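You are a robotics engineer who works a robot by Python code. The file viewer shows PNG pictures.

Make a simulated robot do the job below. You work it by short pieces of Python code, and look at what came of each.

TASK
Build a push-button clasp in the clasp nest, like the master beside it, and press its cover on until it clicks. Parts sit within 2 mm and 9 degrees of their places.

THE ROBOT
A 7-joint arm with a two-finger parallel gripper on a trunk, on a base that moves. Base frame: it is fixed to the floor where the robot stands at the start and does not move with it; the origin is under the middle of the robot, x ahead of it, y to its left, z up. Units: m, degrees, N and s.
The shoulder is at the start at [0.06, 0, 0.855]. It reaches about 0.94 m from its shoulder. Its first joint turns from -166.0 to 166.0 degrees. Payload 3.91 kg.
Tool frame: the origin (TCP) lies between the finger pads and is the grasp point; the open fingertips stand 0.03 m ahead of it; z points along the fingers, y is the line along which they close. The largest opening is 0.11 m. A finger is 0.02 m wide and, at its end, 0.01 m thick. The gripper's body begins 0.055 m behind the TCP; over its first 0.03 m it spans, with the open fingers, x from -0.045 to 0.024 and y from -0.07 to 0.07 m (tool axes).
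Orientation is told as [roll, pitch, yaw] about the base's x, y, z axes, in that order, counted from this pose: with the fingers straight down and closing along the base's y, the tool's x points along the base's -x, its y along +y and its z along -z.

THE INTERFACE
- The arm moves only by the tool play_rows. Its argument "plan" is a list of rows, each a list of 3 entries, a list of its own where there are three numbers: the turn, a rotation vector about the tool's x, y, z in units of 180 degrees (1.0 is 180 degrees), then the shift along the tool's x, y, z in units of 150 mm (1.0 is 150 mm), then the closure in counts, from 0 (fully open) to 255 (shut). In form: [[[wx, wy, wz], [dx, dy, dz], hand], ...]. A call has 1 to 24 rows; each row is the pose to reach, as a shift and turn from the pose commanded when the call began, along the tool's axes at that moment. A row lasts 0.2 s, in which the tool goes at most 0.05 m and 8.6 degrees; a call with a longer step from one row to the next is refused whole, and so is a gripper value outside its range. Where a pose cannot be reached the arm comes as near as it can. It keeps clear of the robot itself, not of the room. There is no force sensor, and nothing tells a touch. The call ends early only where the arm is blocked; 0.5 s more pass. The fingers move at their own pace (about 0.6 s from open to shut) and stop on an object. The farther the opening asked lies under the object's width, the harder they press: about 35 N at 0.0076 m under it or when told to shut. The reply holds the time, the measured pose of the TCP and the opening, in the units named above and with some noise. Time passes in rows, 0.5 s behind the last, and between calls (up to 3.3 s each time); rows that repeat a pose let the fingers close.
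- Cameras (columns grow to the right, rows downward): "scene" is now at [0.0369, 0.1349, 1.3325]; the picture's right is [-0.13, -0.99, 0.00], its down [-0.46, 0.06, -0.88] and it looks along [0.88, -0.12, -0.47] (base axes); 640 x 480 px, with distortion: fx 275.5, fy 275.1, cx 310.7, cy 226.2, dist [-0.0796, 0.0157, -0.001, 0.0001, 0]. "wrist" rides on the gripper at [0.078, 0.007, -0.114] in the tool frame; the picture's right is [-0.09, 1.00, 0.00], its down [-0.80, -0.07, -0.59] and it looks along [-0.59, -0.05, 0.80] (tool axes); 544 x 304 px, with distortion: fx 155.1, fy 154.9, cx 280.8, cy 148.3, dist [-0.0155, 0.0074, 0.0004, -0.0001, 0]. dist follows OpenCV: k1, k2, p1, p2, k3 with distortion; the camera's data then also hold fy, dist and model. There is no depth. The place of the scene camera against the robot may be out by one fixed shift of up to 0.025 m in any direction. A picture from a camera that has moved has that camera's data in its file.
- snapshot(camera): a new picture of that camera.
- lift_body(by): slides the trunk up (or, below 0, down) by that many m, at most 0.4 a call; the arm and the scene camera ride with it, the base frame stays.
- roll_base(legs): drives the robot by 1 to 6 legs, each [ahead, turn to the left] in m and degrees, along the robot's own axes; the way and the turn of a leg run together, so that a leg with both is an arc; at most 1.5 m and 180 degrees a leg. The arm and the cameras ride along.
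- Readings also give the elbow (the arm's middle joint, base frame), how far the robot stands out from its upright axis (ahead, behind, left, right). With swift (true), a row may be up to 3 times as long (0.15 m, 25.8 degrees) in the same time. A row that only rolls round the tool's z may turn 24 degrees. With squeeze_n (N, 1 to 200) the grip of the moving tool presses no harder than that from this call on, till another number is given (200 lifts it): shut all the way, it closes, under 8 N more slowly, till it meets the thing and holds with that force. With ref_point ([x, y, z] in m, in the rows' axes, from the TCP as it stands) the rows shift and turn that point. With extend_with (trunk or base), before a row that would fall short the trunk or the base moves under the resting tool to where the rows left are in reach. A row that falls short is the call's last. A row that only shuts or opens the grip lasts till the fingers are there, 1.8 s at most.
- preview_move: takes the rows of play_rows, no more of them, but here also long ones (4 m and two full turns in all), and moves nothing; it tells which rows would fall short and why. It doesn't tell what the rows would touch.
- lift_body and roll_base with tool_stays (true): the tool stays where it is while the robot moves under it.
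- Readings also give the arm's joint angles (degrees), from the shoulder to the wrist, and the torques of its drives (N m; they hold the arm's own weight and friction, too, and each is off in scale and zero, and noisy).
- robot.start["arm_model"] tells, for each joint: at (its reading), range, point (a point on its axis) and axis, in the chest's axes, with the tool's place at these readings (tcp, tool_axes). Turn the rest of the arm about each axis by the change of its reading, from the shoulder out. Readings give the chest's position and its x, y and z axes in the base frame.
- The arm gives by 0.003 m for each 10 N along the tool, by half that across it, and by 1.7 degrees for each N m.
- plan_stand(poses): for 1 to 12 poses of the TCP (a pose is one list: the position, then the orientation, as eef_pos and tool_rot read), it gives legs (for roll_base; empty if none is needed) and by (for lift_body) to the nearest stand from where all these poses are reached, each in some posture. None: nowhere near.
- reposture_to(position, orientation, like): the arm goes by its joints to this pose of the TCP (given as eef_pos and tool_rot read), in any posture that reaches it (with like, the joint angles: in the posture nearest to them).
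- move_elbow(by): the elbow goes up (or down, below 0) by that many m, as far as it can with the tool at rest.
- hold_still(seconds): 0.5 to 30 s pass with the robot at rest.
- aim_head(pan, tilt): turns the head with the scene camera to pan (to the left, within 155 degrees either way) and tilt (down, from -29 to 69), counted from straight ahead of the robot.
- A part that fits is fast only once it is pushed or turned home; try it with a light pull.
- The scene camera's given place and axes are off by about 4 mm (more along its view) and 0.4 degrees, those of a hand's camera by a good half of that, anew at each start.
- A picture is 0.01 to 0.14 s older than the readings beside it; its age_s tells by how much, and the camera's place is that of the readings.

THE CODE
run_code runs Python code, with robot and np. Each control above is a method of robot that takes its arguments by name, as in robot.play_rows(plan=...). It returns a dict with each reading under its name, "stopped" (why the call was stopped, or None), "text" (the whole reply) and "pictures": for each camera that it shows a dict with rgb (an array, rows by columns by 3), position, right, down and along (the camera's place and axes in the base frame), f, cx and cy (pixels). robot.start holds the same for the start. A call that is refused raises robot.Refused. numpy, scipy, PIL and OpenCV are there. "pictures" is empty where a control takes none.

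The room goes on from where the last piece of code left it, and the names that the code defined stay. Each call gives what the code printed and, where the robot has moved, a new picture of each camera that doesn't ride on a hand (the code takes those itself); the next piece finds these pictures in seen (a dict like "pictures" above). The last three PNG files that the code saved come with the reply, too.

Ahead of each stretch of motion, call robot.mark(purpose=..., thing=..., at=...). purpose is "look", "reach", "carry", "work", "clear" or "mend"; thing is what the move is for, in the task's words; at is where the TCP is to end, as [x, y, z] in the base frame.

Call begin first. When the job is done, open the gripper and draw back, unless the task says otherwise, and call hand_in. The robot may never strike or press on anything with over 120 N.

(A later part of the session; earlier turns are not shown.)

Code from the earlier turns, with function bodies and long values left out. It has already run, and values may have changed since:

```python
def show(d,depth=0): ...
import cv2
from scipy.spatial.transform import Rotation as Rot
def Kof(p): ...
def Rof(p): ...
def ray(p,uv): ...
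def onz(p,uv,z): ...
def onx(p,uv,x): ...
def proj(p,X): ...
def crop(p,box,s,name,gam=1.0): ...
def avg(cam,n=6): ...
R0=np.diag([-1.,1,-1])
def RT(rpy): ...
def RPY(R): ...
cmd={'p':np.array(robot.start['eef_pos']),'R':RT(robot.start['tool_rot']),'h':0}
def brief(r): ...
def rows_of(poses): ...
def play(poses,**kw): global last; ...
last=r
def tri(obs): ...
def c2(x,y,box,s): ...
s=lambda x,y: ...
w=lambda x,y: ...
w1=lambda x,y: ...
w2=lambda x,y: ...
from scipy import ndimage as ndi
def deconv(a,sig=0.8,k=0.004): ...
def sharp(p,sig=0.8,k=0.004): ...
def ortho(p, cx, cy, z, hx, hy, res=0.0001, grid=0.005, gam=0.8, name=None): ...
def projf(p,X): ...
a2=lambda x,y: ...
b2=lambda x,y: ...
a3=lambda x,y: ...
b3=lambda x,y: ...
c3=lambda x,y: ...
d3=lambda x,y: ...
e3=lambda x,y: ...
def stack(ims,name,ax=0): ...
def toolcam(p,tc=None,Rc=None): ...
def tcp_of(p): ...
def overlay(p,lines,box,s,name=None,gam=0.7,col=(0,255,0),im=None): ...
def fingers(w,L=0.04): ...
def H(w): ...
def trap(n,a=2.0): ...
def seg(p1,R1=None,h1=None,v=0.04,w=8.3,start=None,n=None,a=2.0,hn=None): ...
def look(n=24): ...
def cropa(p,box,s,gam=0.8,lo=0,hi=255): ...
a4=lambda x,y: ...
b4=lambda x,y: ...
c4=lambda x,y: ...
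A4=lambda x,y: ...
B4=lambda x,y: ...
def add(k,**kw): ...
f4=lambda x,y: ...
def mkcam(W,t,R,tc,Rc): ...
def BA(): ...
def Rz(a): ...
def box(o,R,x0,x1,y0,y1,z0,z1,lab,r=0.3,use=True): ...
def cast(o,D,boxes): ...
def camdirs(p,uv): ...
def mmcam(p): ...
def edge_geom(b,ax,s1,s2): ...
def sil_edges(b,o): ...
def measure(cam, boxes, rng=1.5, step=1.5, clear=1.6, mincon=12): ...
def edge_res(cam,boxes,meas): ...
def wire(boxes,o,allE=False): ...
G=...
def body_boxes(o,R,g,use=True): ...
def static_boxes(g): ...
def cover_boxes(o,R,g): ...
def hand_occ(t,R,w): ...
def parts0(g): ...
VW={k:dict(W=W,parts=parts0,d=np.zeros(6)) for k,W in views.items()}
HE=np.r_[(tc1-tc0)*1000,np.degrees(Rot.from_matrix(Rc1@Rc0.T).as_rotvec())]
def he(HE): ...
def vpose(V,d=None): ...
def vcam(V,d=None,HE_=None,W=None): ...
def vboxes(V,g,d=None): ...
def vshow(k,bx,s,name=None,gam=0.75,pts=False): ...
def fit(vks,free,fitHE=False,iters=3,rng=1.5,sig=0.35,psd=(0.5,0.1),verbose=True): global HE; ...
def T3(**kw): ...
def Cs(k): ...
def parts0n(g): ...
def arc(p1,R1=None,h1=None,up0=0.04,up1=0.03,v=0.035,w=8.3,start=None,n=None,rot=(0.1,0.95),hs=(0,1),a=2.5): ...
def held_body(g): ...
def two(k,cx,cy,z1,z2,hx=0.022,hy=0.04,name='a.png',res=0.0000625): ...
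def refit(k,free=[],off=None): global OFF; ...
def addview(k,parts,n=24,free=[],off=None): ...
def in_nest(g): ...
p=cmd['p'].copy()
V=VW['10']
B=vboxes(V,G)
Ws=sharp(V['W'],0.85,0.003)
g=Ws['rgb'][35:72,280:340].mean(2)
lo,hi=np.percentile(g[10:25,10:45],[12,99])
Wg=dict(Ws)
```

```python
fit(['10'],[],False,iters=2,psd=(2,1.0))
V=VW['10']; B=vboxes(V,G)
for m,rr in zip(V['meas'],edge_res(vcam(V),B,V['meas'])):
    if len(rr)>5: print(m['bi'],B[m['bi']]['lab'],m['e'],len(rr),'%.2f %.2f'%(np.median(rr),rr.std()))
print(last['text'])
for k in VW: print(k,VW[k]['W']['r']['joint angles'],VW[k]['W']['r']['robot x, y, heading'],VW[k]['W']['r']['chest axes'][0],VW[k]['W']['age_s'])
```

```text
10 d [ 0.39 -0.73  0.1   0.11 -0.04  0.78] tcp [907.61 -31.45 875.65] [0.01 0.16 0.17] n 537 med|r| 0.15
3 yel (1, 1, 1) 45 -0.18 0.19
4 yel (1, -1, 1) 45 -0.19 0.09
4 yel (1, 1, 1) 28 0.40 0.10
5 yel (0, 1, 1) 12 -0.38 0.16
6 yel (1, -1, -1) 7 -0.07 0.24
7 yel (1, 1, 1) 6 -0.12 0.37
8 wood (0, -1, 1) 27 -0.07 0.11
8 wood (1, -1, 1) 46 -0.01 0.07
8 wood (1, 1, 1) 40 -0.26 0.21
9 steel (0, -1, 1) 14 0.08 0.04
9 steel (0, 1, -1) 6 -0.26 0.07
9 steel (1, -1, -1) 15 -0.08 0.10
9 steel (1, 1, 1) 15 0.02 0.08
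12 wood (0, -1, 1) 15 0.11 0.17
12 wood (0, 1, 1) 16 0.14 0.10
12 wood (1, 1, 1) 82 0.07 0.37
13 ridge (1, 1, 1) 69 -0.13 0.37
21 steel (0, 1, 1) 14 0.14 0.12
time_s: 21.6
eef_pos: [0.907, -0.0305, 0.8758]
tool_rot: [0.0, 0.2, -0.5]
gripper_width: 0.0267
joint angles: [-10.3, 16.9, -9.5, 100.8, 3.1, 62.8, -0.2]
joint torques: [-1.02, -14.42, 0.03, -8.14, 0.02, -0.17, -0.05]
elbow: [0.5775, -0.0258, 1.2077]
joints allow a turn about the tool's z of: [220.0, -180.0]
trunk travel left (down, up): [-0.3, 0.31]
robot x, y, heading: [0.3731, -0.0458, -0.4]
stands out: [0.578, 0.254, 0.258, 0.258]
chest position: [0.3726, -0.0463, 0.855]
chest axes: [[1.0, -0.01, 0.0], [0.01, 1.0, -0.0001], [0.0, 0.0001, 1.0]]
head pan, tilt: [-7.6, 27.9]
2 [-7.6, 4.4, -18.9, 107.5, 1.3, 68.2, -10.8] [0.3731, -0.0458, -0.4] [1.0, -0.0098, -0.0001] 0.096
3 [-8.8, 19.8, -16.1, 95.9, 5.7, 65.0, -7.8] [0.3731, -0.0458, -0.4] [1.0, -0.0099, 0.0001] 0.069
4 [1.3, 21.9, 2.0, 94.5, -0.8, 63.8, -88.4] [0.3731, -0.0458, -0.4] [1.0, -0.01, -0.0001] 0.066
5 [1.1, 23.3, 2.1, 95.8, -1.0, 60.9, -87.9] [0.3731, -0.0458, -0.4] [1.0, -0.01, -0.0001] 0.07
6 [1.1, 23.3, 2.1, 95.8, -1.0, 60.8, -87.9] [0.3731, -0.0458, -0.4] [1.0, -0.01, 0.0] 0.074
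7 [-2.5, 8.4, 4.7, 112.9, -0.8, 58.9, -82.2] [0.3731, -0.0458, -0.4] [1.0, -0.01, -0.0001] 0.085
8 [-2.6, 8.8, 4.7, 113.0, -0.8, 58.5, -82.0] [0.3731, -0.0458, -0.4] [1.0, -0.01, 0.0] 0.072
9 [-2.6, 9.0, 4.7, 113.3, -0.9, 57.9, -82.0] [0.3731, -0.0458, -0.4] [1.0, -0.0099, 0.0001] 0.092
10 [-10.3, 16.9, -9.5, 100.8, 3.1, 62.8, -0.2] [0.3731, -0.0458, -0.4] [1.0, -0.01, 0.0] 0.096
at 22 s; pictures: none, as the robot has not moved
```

```python
fit(['6'],[],False,iters=1,verbose=False)
def patch(k,X,half=14,s=14,gam=0.8,hi=200,boxes=None,sig=0.85,kk=0.003):
    V=VW[k]; c=vcam(V,W=sharp(V['W'],sig,kk)); uv=np.round(projf(c,np.array(X,float))[0]).astype(int)
    u0=int(np.clip(uv[0]-half,0,544-2*half)); v0=int(np.clip(uv[1]-half,0,304-2*half)); bx=(u0,v0,u0+2*half,v0+2*half)
    im=np.ascontiguousarray(cropa(c,bx,s,gam,hi=hi))
    if boxes is not None: overlay(c,wire(boxes,c['position']),bx,s,im=im)
    cv2.putText(im,k,(4,16),0,0.6,(255,255,255),1); return im
def tile(ims,nc,name):
    while len(ims)%nc: ims.append(np.zeros_like(ims[0]))
    stack([np.concatenate(ims[i:i+nc],1) for i in range(0,len(ims),nc)],name)
tile([patch(k,[931,-96,809],14,16) for k in ['2','3','4','5','7','10']],3,'a.png')
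tile([patch(k,[933,-138,812],14,16) for k in ['2','3','4','5','10']],3,'b.png')
tile([patch(k,X,14,16) for X in ([828.5,-146.6,837],[857.5,-147,837]) for k in ['2','3','10']],3,'c.png')
```

```text
at 22 s; pictures: a.png, b.png, c.png
```

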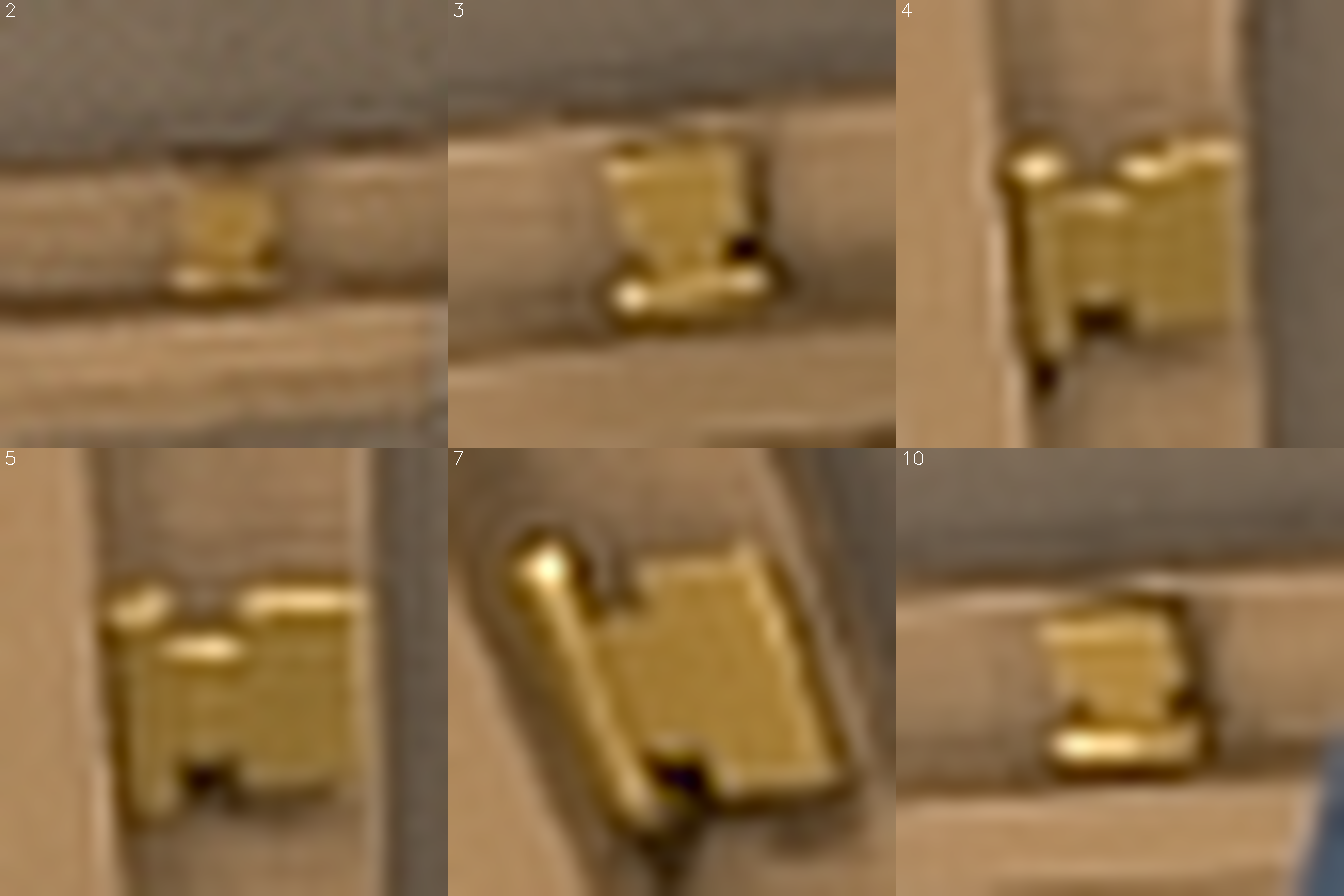

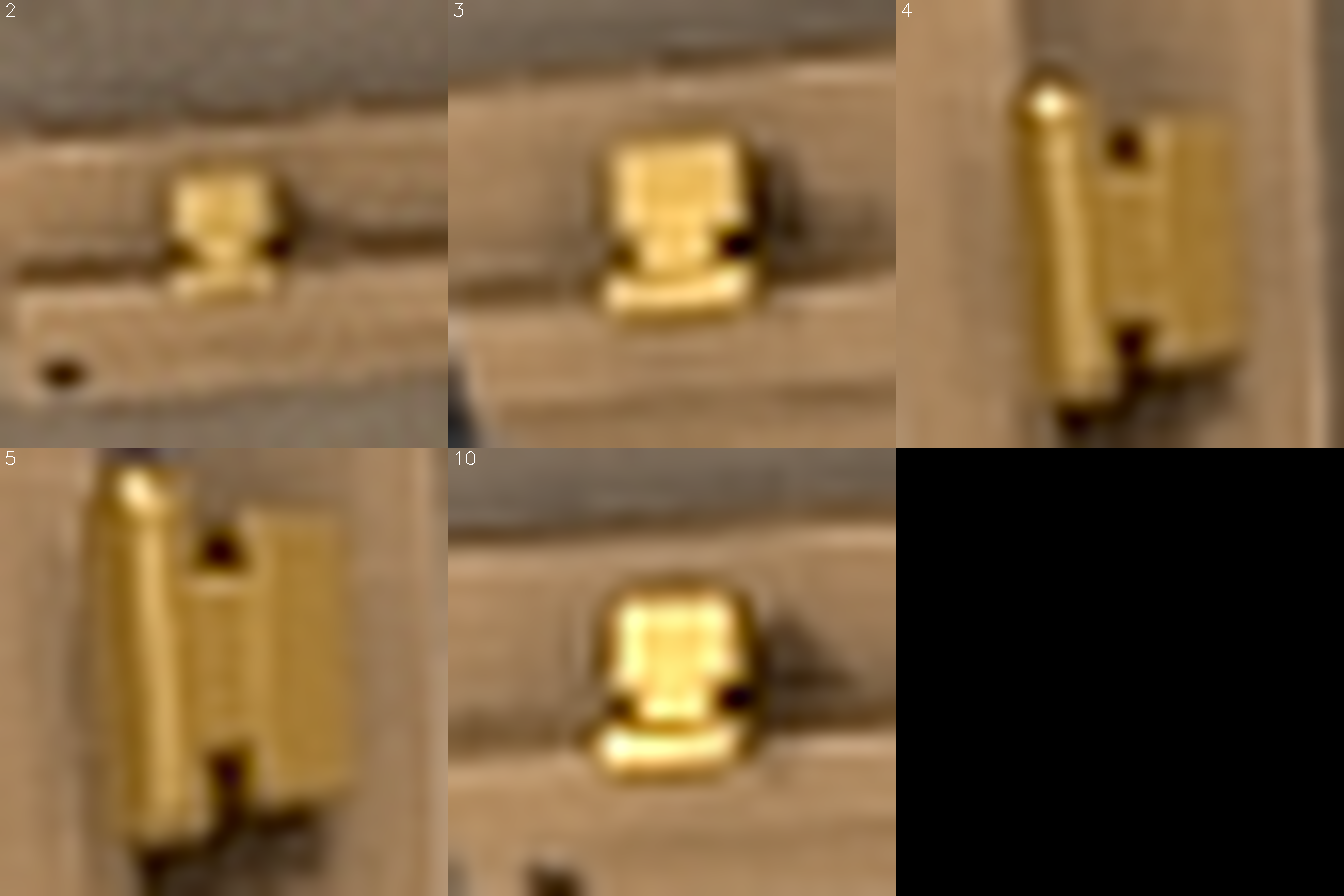

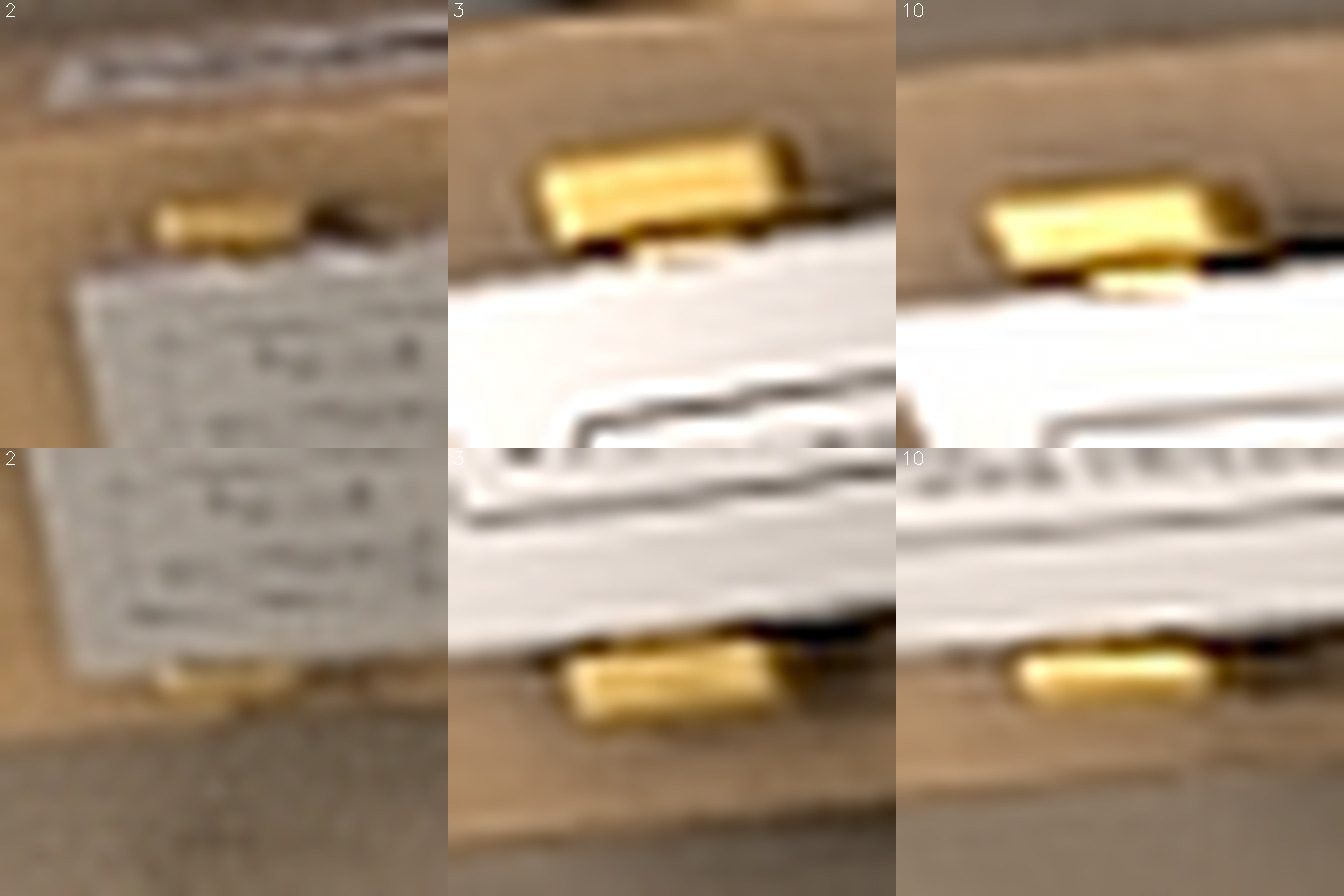

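```python
C={k:vcam(V) for k,V in VW.items()}
def pp(k,X,x,y,half=14,s=16):
    uv=np.round(projf(C[k],np.array(X,float))[0]).astype(int); u0=int(np.clip(uv[0]-half,0,544-2*half)); v0=int(np.clip(uv[1]-half,0,304-2*half))
    return c2(x%(2*half*s),y%(2*half*s),(u0,v0),s)
XB=[931,-96,809];XA=[933,-138,812]
for n,a,b,c in [('in-',(365,590),(752,545),(1040,622)),('nk-',(240,593),(634,565),(1055,700)),('in+',(362,790),(845,780),(1168,612)),('nk+',(235,796),(712,797),(1182,690)),('cap-',(140,598),(540,548),(1048,750)),('cap+',(155,818),(625,818),(1190,742))]:
    print('B',n,T3(v5=pp('5',XB,*a),v7=pp('7',XB,*b)),T3(v5=pp('5',XB,*a),v7=pp('7',XB,*b),v10=pp('10',XB,*c)))
for n,a,b,c in [('in-',(340,515),(610,143),(612,597)),('in+',(352,790),(745,133),(737,588)),('nk-',(243,508),(613,232),(612,685)),('nk+',(258,810),(748,222),(745,678)),('cap-',(140,475),(603,297),(597,750)),('cap+',(170,835),(753,288),(745,740))]:
    print('A',n,T3(v5=pp('5',XA,*a),v3=pp('3',XA,*b),v10=pp('10',XA,*c)))
```

```text
B in- (array([ 923.7, -100.5,  810. ]), array([0.32, 0.32])) (array([ 923.6, -100.6,  810.4]), array([0.43, 0.26, 0.21]))
B nk- (array([ 930.6, -100.7,  809.5]), array([0.01, 0.01])) (array([ 930.4, -101. ,  810.8]), array([0.22, 0.58, 0.48]))
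B in+ (array([924.1, -90.1, 808.9]), array([0.49, 0.49])) (array([924. , -90.3, 809.4]), array([0.57, 0.45, 0.19]))
B nk+ (array([931.5, -90.4, 809.6]), array([0.15, 0.15])) (array([931.4, -90.6, 809.9]), array([0.35, 0.11, 0.36]))
B cap- (array([ 935.8, -101.5,  809.1]), array([0.53, 0.53])) (array([ 935.2, -102.1,  811.3]), array([1.1 , 0.84, 1.05]))
B cap+ (array([936.2, -90. , 810.9]), array([0.1, 0.1])) (array([935.8, -90.3, 811.5]), array([0.54, 0.3 , 0.75]))
A in- (array([ 926.8, -143.1,  807.8]), array([0.95, 0.37, 0.59]))
A in+ (array([ 927.3, -132.8,  807.1]), array([0.25, 0.24, 0.46]))
A nk- (array([ 931.7, -142.9,  814. ]), array([0.56, 0.33, 0.24]))
A nk+ (array([ 932.3, -132.2,  813.3]), array([0.08, 0.2 , 0.13]))
A cap- (array([ 935.9, -144.1,  817.3]), array([0.79, 0.37, 0.44]))
A cap+ (array([ 936.2, -131.9,  817.2]), array([0.45, 0.34, 0.21]))
at 22 s; pictures: none, as the robot has not moved
```

```python
BT=dict(L=7.2,nl=3.9,cl=3.1,bw=5.1,nw=3.0,cw=6.0,t=3.9,ct=0.4)
def button_boxes(o,R,b=None):
    # origin: centre of the block's top face; +x toward the cap
    b=b or BT; a=b['L']/2; n=a+b['nl']
    return [box(o,R,-a,a,-b['bw'],b['bw'],-b['t'],0,'gold',0.4,False),box(o,R,a,n,-b['nw'],b['nw'],-b['t'],0,'gold',0.4,False),box(o,R,n,n+b['cl'],-b['cw'],b['cw'],-b['t']-b['ct'],b['ct'],'gold',0.8,False)]
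def Reul(yaw,tilt,roll=0): return Rot.from_euler('ZYX',[yaw,-tilt,roll],degrees=True).as_matrix()
PB=[927.45,-95.45,809.6,-1.5,1.5]; PA=[929.6,-137.7,810.9,-1.5,45]
def bb(P): return button_boxes(np.array(P[:3],float),Reul(*P[3:]))
tile([patch(k,XB,14,16,boxes=bb(PB)) for k in ['3','4','5','7','10','2']],3,'a.png')
tile([patch(k,XA,14,16,boxes=bb(PA)) for k in ['2','3','4','5','10']],3,'b.png')
def tail(P,n=1): return P+[P[-1]]*n
r=play(arc([0.9217,-0.0942,0.8418],RT([0,0,-1.5]),H(0.024),[0.004,-0.02,0.0],0.025,v=0.025))
OFF=np.array([2.2,-1.3,-2.0])
addview('11',in_nest,40)
tile([patch('11',XB,30,16,boxes=bb(PB)+[b for b in static_boxes(G) if b['lab'] in('wood','ridge')])],1,'c.png')
```

```text
{'stopped': None, 'time_s': 23.2, 'eef_pos': [0.922, -0.096, 0.8396], 'tool_rot': [0.1, 0.1, -1.5], 'gripper_width': 0.0242, 'joint torques': [-1.13, -15.37, 0.35, -8.62, -0.03, -0.15, 0.05]}
cmd [921.7 -94.2 841.8] [ 0.   0.  -1.5] cam->tcp [923.7817 -96.5925 838.62  ] [-0.0439  0.0646 -1.3264]

11 d [-0.8  -0.48  1.62  0.04 -0.01 -0.03] tcp [922.98 -97.07 840.24] [ 0.    0.05 -1.36] n 464 med|r| 0.11
actual-cmd [ 1.28 -2.87 -1.56] drot [0.   0.05 0.14] w 0.0242
at 23 s; pictures: scene, a.png, b.png, c.png
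```

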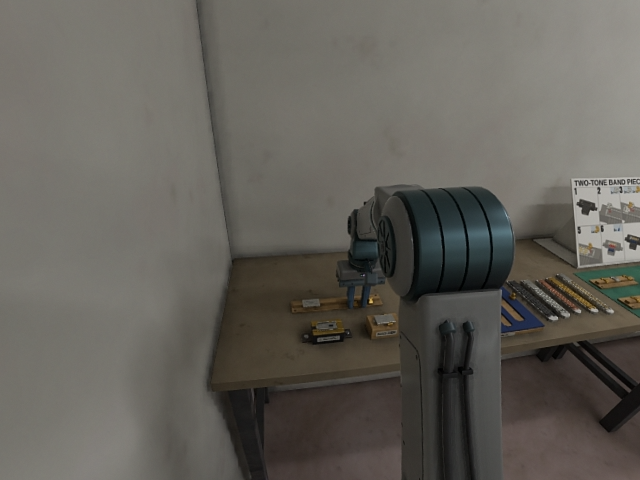

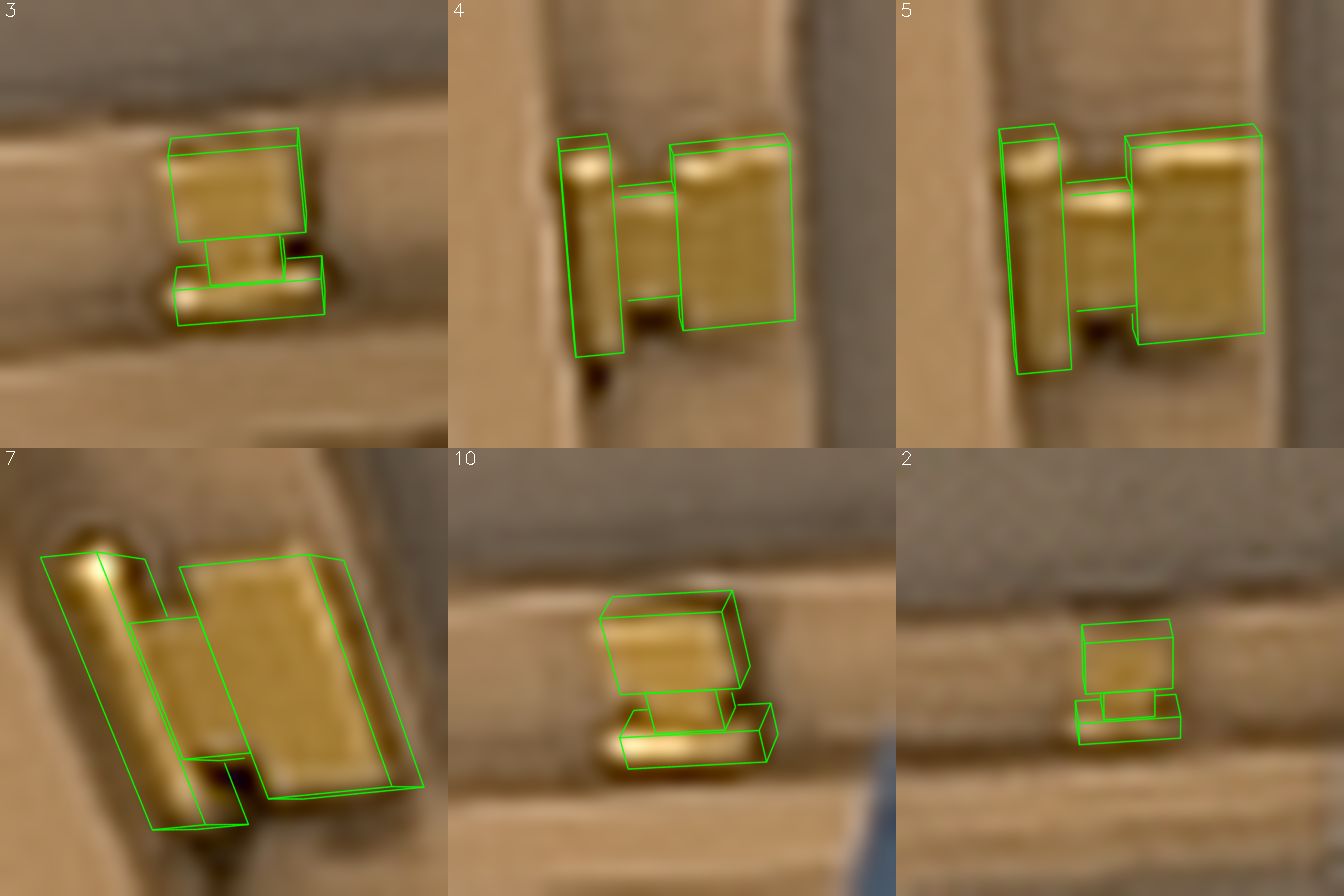

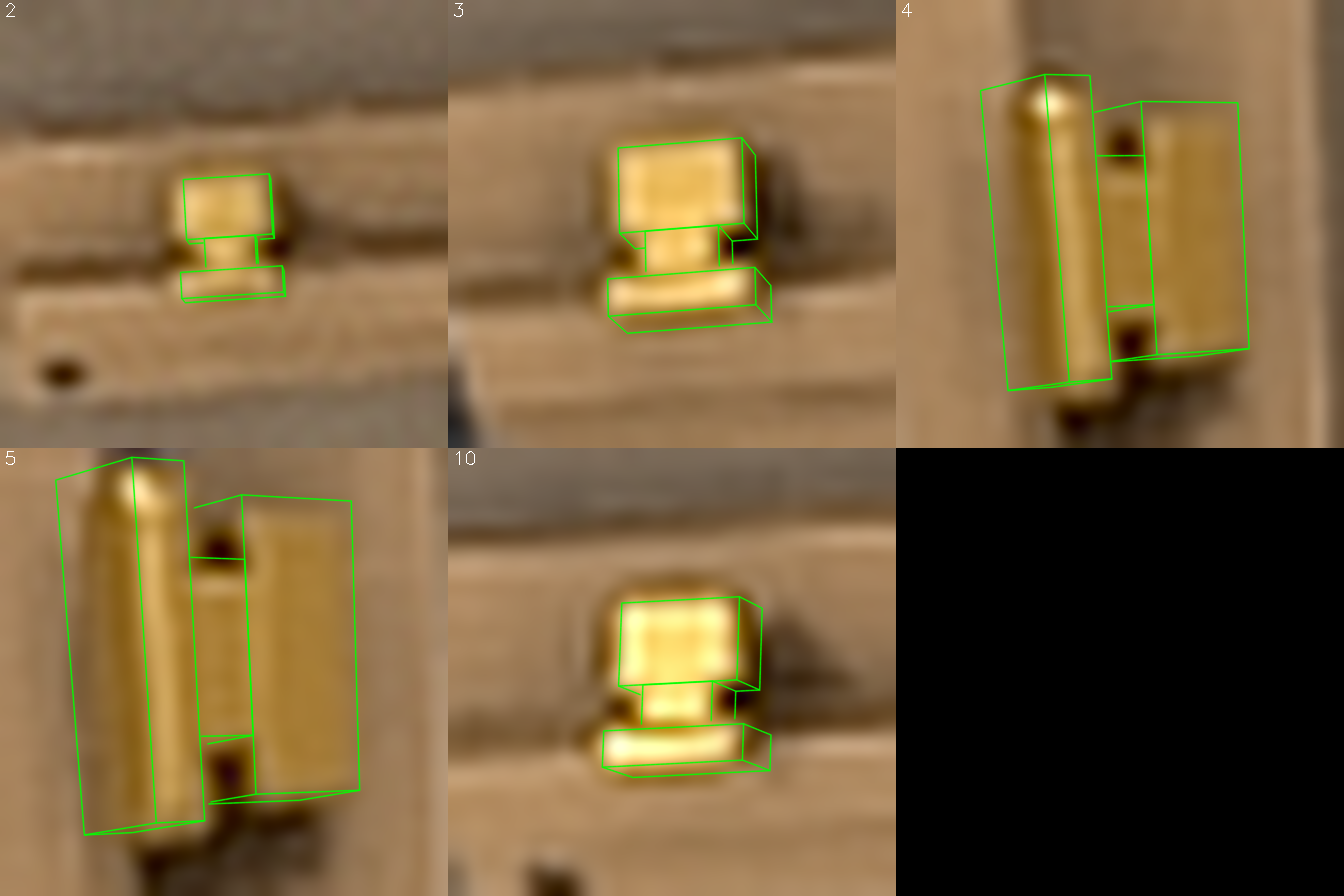

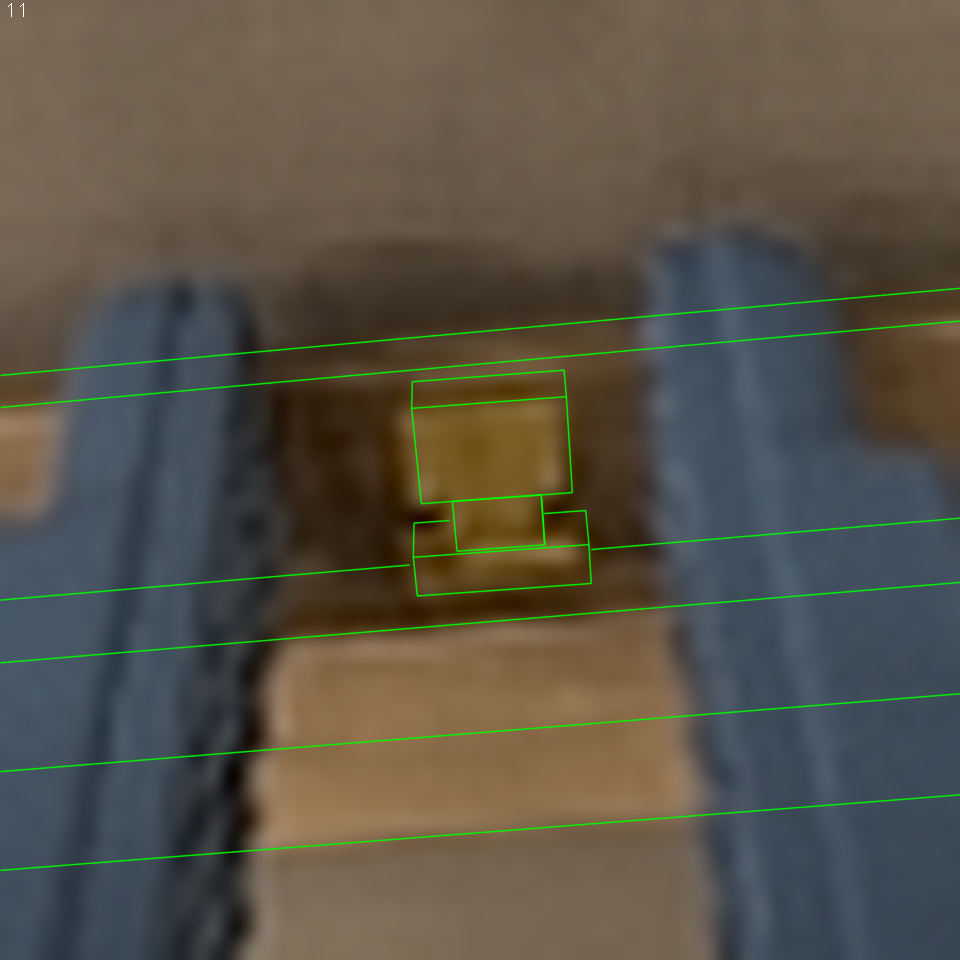

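```python
r=play(seg(cmd['p']+[0.0006,0.0009,-0.0033],None,H(0.020),n=2))
addview('12',in_nest,24)
PB[1]=-95.9
tile([patch('12',XB,30,16,boxes=bb(PB)+[b for b in static_boxes(G) if b['lab'] in('wood','ridge')])],1,'c.png')
```

```text
{'stopped': None, 'time_s': 24.0, 'eef_pos': [0.9227, -0.093, 0.8364], 'tool_rot': [0.1, 0.1, -1.5], 'gripper_width': 0.0223, 'joint torques': [-0.57, -15.34, 0.06, -7.96, -0.06, 0.02, -0.03]}
cmd [922.3 -93.3 838.5] [ 0.   0.  -1.5] cam->tcp [923.5111 -94.6605 836.5676] [-0.0083  0.1009 -1.3612]

12 d [ 0.43  0.11 -0.35  0.03 -0.02  0.01] tcp [923.94 -94.55 836.22] [ 0.02  0.08 -1.35] n 460 med|r| 0.11
actual-cmd [ 1.64 -1.25 -2.28] drot [0.02 0.08 0.15] w 0.0223
at 24 s; pictures: scene, c.png
```

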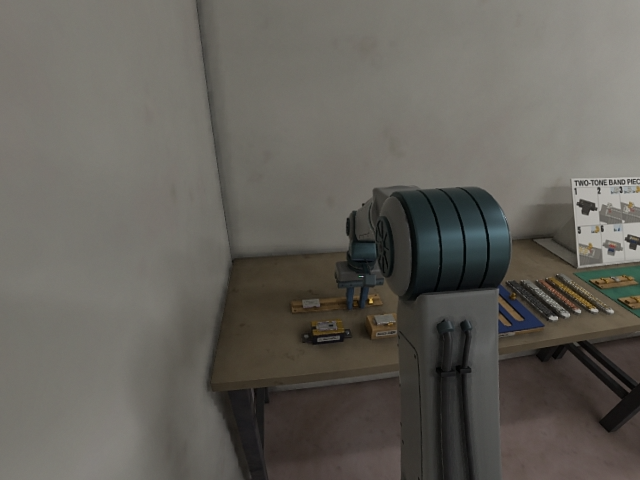

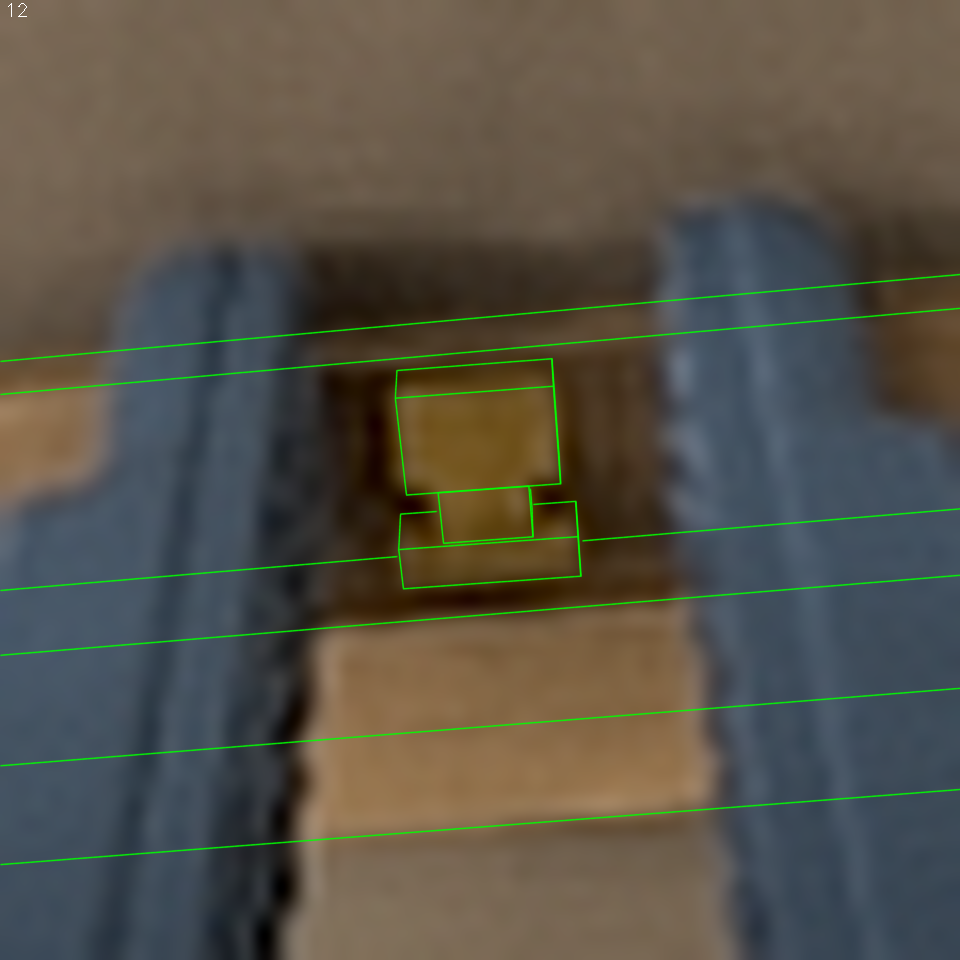

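```python
def tcam(W):
    tc,Rc=he(HE); return toolcam(W,tc,Rc)
def sideview(k,x=10,y0=-75,y1=75,z0=5,z1=36,res=0.11):
    T=tcam(sharp(VW[k]['W'])); ys=np.arange(y0,y1,res); zs=np.arange(z1,z0,-res); Z,Y=np.meshgrid(zs,ys,indexing='ij')
    uv=projf(T,np.stack([np.full_like(Y,x),Y,Z],-1).reshape(-1,3)).reshape(*Y.shape,2).astype(np.float32)
    return cv2.remap(T['rgb'].astype(np.float32),uv[...,0],uv[...,1],cv2.INTER_LANCZOS4),ys,zs
ims=[]
for k in ['3','4','10','11']:
    im,ys,zs=sideview(k); w_=VW[k]['W']['r']['gripper_width']*1000
    prof=im[(zs<24)&(zs>12)].mean((0,2)); out=[]
    for sg in(-1,1):
        m=np.abs(ys-sg*(w_/2+5.3))<2; d2=ndi.gaussian_filter1d(prof,5,order=2); out.append(ys[m][d2[m].argmax()])
    print(k,w_,np.round(out,2),'gap-w',round(out[1]-out[0]-w_,2),'mid',round(np.mean(out),2))
    im=np.ascontiguousarray(np.clip(255*(np.clip(im,0,255)/200)**0.7,0,255).astype(np.uint8)); i=int(np.abs(zs-30).argmin()); im[i,::4]=(0,255,0)
    for sg in(-1,1): im[::4,int(np.abs(ys-sg*w_/2).argmin())]=(0,255,0)
    ims.append(im)
stack(ims,'a.png')
```

```text
3 109.7 [-60.15  58.21] gap-w 8.66 mid -0.97
4 41.9 [-24.51  25.65] gap-w 8.26 mid 0.57
10 26.700000000000003 [-18.24  16.74] gap-w 8.28 mid -0.75
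11 24.2 [-16.92  15.42] gap-w 8.14 mid -0.75
at 24 s; pictures: a.png
```

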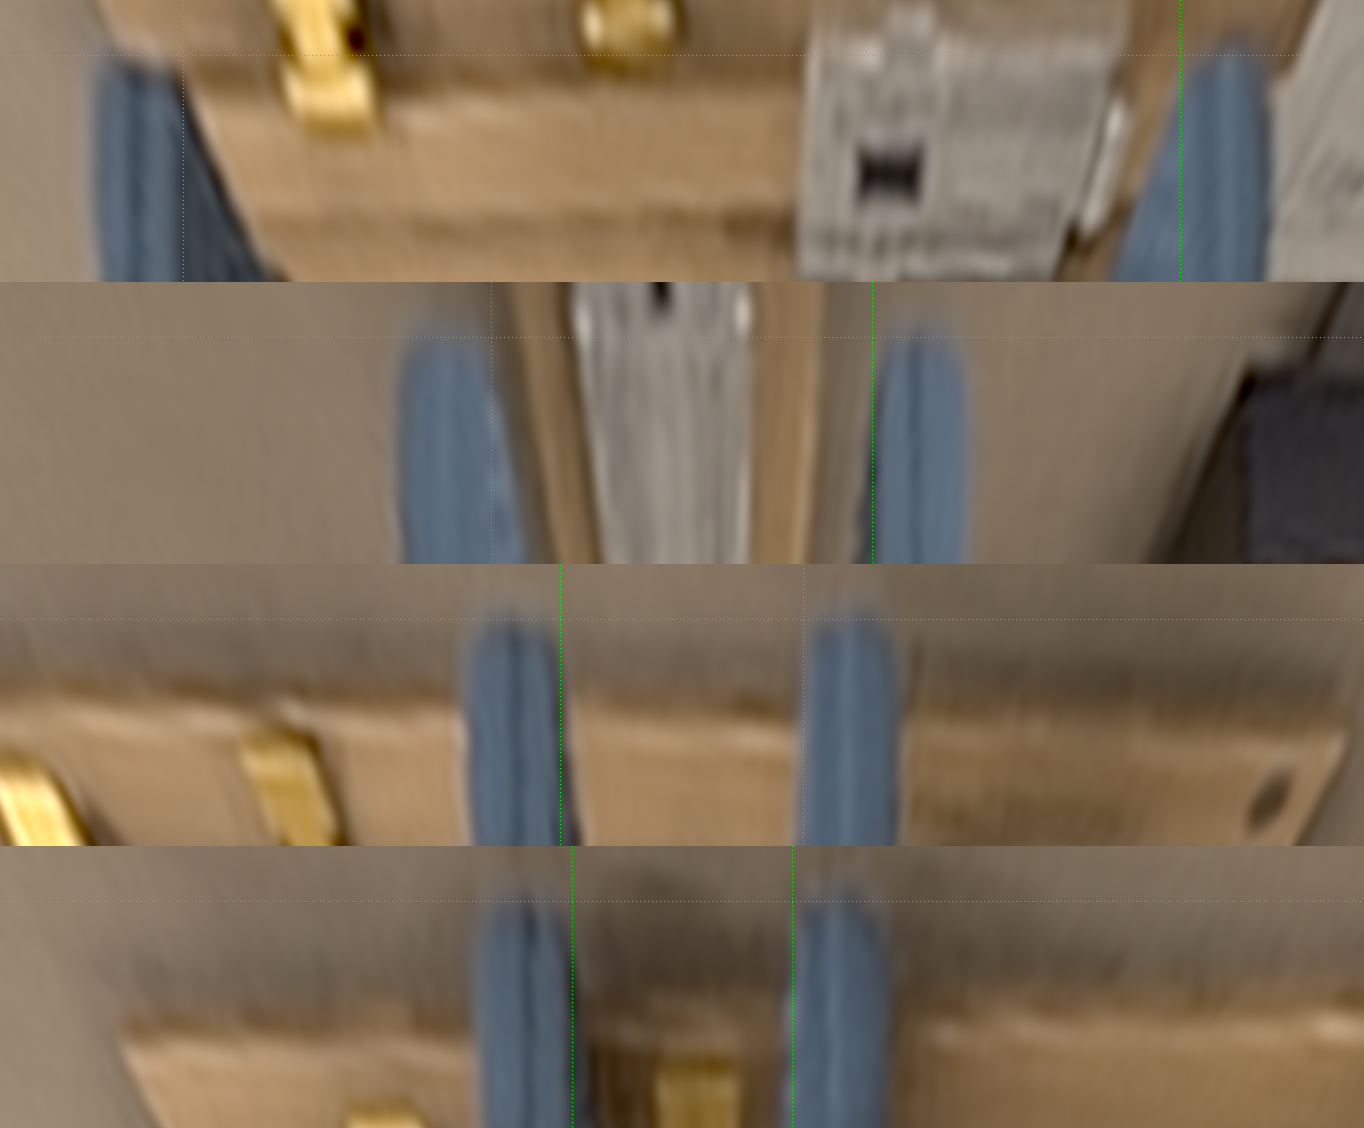

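```python
p=cmd['p']+[0,-0.0011,0.0011]
r=play([(p,cmd['R'],H(0.020)),(p,cmd['R'],H(0.016)),(p,cmd['R'],255)],squeeze_n=12)
addview('13',in_nest,32)
tile([patch('13',XB,24,20,boxes=bb(PB)+[b for b in static_boxes(G) if b['lab'] in('wood','ridge')],gam=0.6)],1,'c.png')
```

```text
{'stopped': None, 'time_s': 25.5, 'eef_pos': [0.9228, -0.0958, 0.8375], 'tool_rot': [0.0, 0.1, -1.5], 'gripper_width': 0.0091, 'joint torques': [-0.78, -15.9, -0.19, -8.44, -0.1, 0.0, 0.04]}
cmd [922.3 -94.4 839.6] [ 0.   0.  -1.5] cam->tcp [924.9118 -96.1814 837.3536] [ 0.0311  0.0979 -1.4344]

13 d [-0.2  -0.94 -0.1  -0.   -0.    0.04] tcp [924.71 -97.13 837.26] [ 0.03  0.1  -1.39] n 473 med|r| 0.11
actual-cmd [ 2.41 -2.73 -2.34] drot [0.03 0.1  0.11] w 0.0091
at 26 s; pictures: scene, c.png
```

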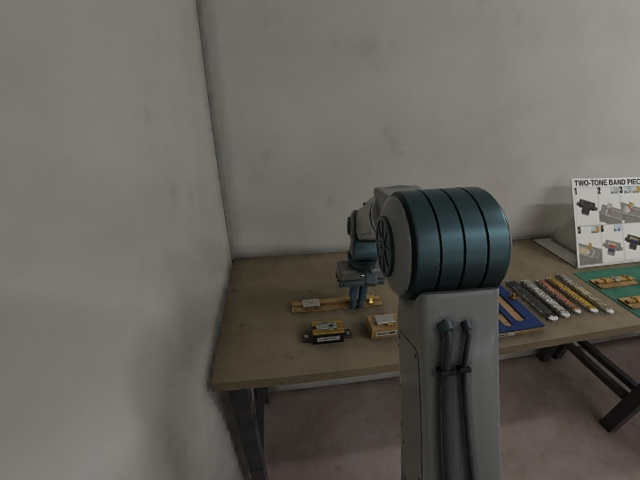

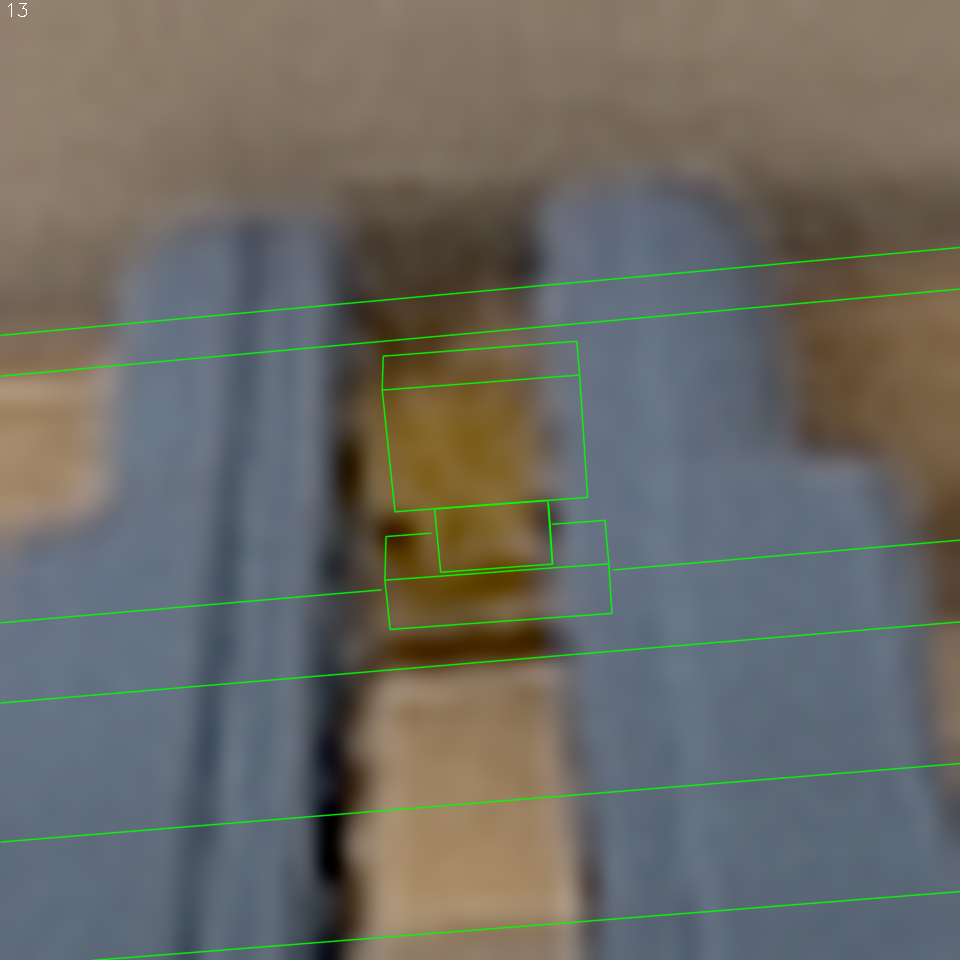

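```python
robot.mark(purpose='carry',thing='first push button to the near notch of the clasp body',at=[0.8417,-0.012,0.869])
r=play(seg(cmd['p']+[-0.004,0.002,0.022],None,n=4))
def turnarc(p1,dyaw,up0,up1,**kw):
    return arc(p1,np.radians([0,0,-dyaw]),None,up0,up1,**kw)
P=turnarc([0.8405,-0.0105,0.882],180.8,0.025,0.012,rot=(0,1),w=8.55,a=2.0); print(len(P),RPY(P[-1][1]))
pv=robot.preview_move(plan=rows_of(P)); print(pv['text'])
OFF=np.array([2,-1.3,-2.0]); addview('14',in_nest,32)
def heldB(k,h=None):
    t,R=vpose(VW[k]); h=HB if h is None else h
    return button_boxes(t+R@np.array(h[:3]),R@R0.T@Reul(*h[3:]))
HB=[-2.75,0,27.66,0,1.5]
t,R=vpose(VW['14']); X=t+R@np.array([-5,0,28])
tile([patch('14',X,16,20,boxes=heldB('14'),gam=0.7),patch('14',X,16,20,gam=0.7)],2,'c.png')
```

```text
{'stopped': None, 'time_s': 26.7, 'eef_pos': [0.9187, -0.0939, 0.8599], 'tool_rot': [0.0, 0.1, -1.5], 'gripper_width': 0.0092, 'joint torques': [-0.76, -15.46, 0.19, -8.22, -0.09, -0.17, -0.03]}
24 [  0.    0.  179.3]
every row is in reach
cmd [918.3 -92.4 861.6] [ 0.   0.  -1.5] cam->tcp [919.4114 -92.9547 859.4541] [ 0.0324  0.102  -1.4148]

14 d [ 1.05 -1.7   0.47 -0.   -0.02  0.03] tcp [920.46 -94.66 859.93] [ 0.03  0.08 -1.38] n 463 med|r| 0.12
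actual-cmd [ 2.16 -2.26 -1.67] drot [0.03 0.08 0.12] w 0.0092
at 27 s; pictures: scene, c.png
```

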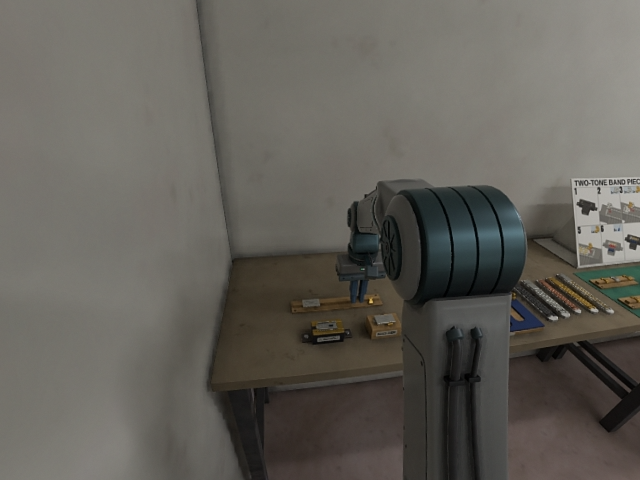

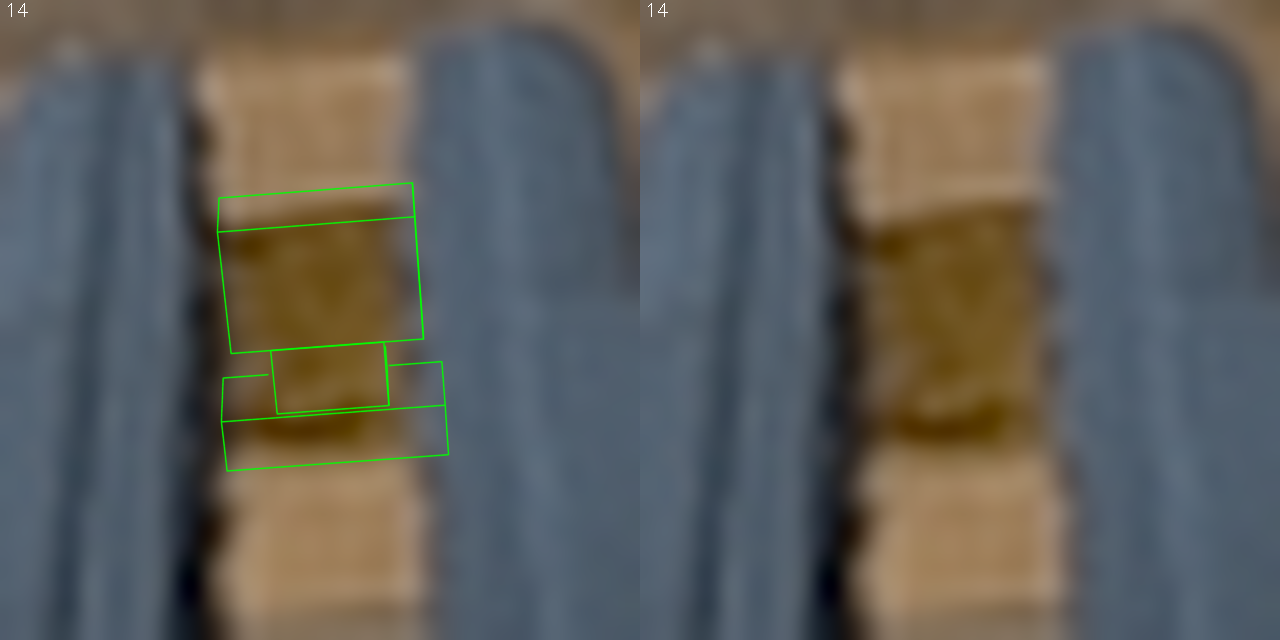

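```python
r=play(P); print(r['text'])
def nest_fit_boxes(g): return in_nest(g)
OFF=np.array([1.3,-1.3,-1.8]); addview('15',in_nest,32)
t,R=vpose(VW['15']); X=t+R@np.array([-2,0,32])
tile([patch('15',X,45,14,boxes=heldB('15')+vboxes(VW['15'],G),gam=0.7)],1,'c.png')
```

```text
{'stopped': None, 'time_s': 31.9, 'eef_pos': [0.8403, -0.0115, 0.8811], 'tool_rot': [0.0, 0.0, 179.6], 'gripper_width': 0.0092, 'joint torques': [-0.29, -10.99, 1.12, -8.17, -0.09, -0.18, -0.01]}
time_s: 31.9
eef_pos: [0.8403, -0.0115, 0.8811]
tool_rot: [0.0, 0.0, 179.6]
gripper_width: 0.0092
joint angles: [8.9, 7.6, 15.7, 112.6, -2.3, 60.1, -172.2]
joint torques: [-0.29, -10.99, 1.12, -8.17, -0.09, -0.18, -0.01]
elbow: [0.5249, -0.051, 1.2267]
joints allow a turn about the tool's z of: [350.0, 0.0]
trunk travel left (down, up): [-0.3, 0.31]
robot x, y, heading: [0.3731, -0.0458, -0.4]
stands out: [0.569, 0.254, 0.258, 0.258]
chest position: [0.3726, -0.0464, 0.855]
chest axes: [[1.0, -0.01, -0.0001], [0.01, 1.0, -0.0001], [0.0001, 0.0001, 1.0]]
head pan, tilt: [-7.6, 27.9]
cmd [840.5 -10.5 882. ] [  0.    0.  179.3] cam->tcp [841.1698 -11.7966 880.9991] [ -0.0182   0.0021 179.5121]

15 d [ 0.1  -1.2  -0.19 -0.04 -0.02 -0.11] tcp [841.27 -13.   880.8 ] [  0.02   0.02 179.41] n 273 med|r| 0.16
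actual-cmd [ 0.77 -2.5  -1.2 ] drot [-0.02 -0.02  0.11] w 0.0092
at 32 s; pictures: scene, c.png
```

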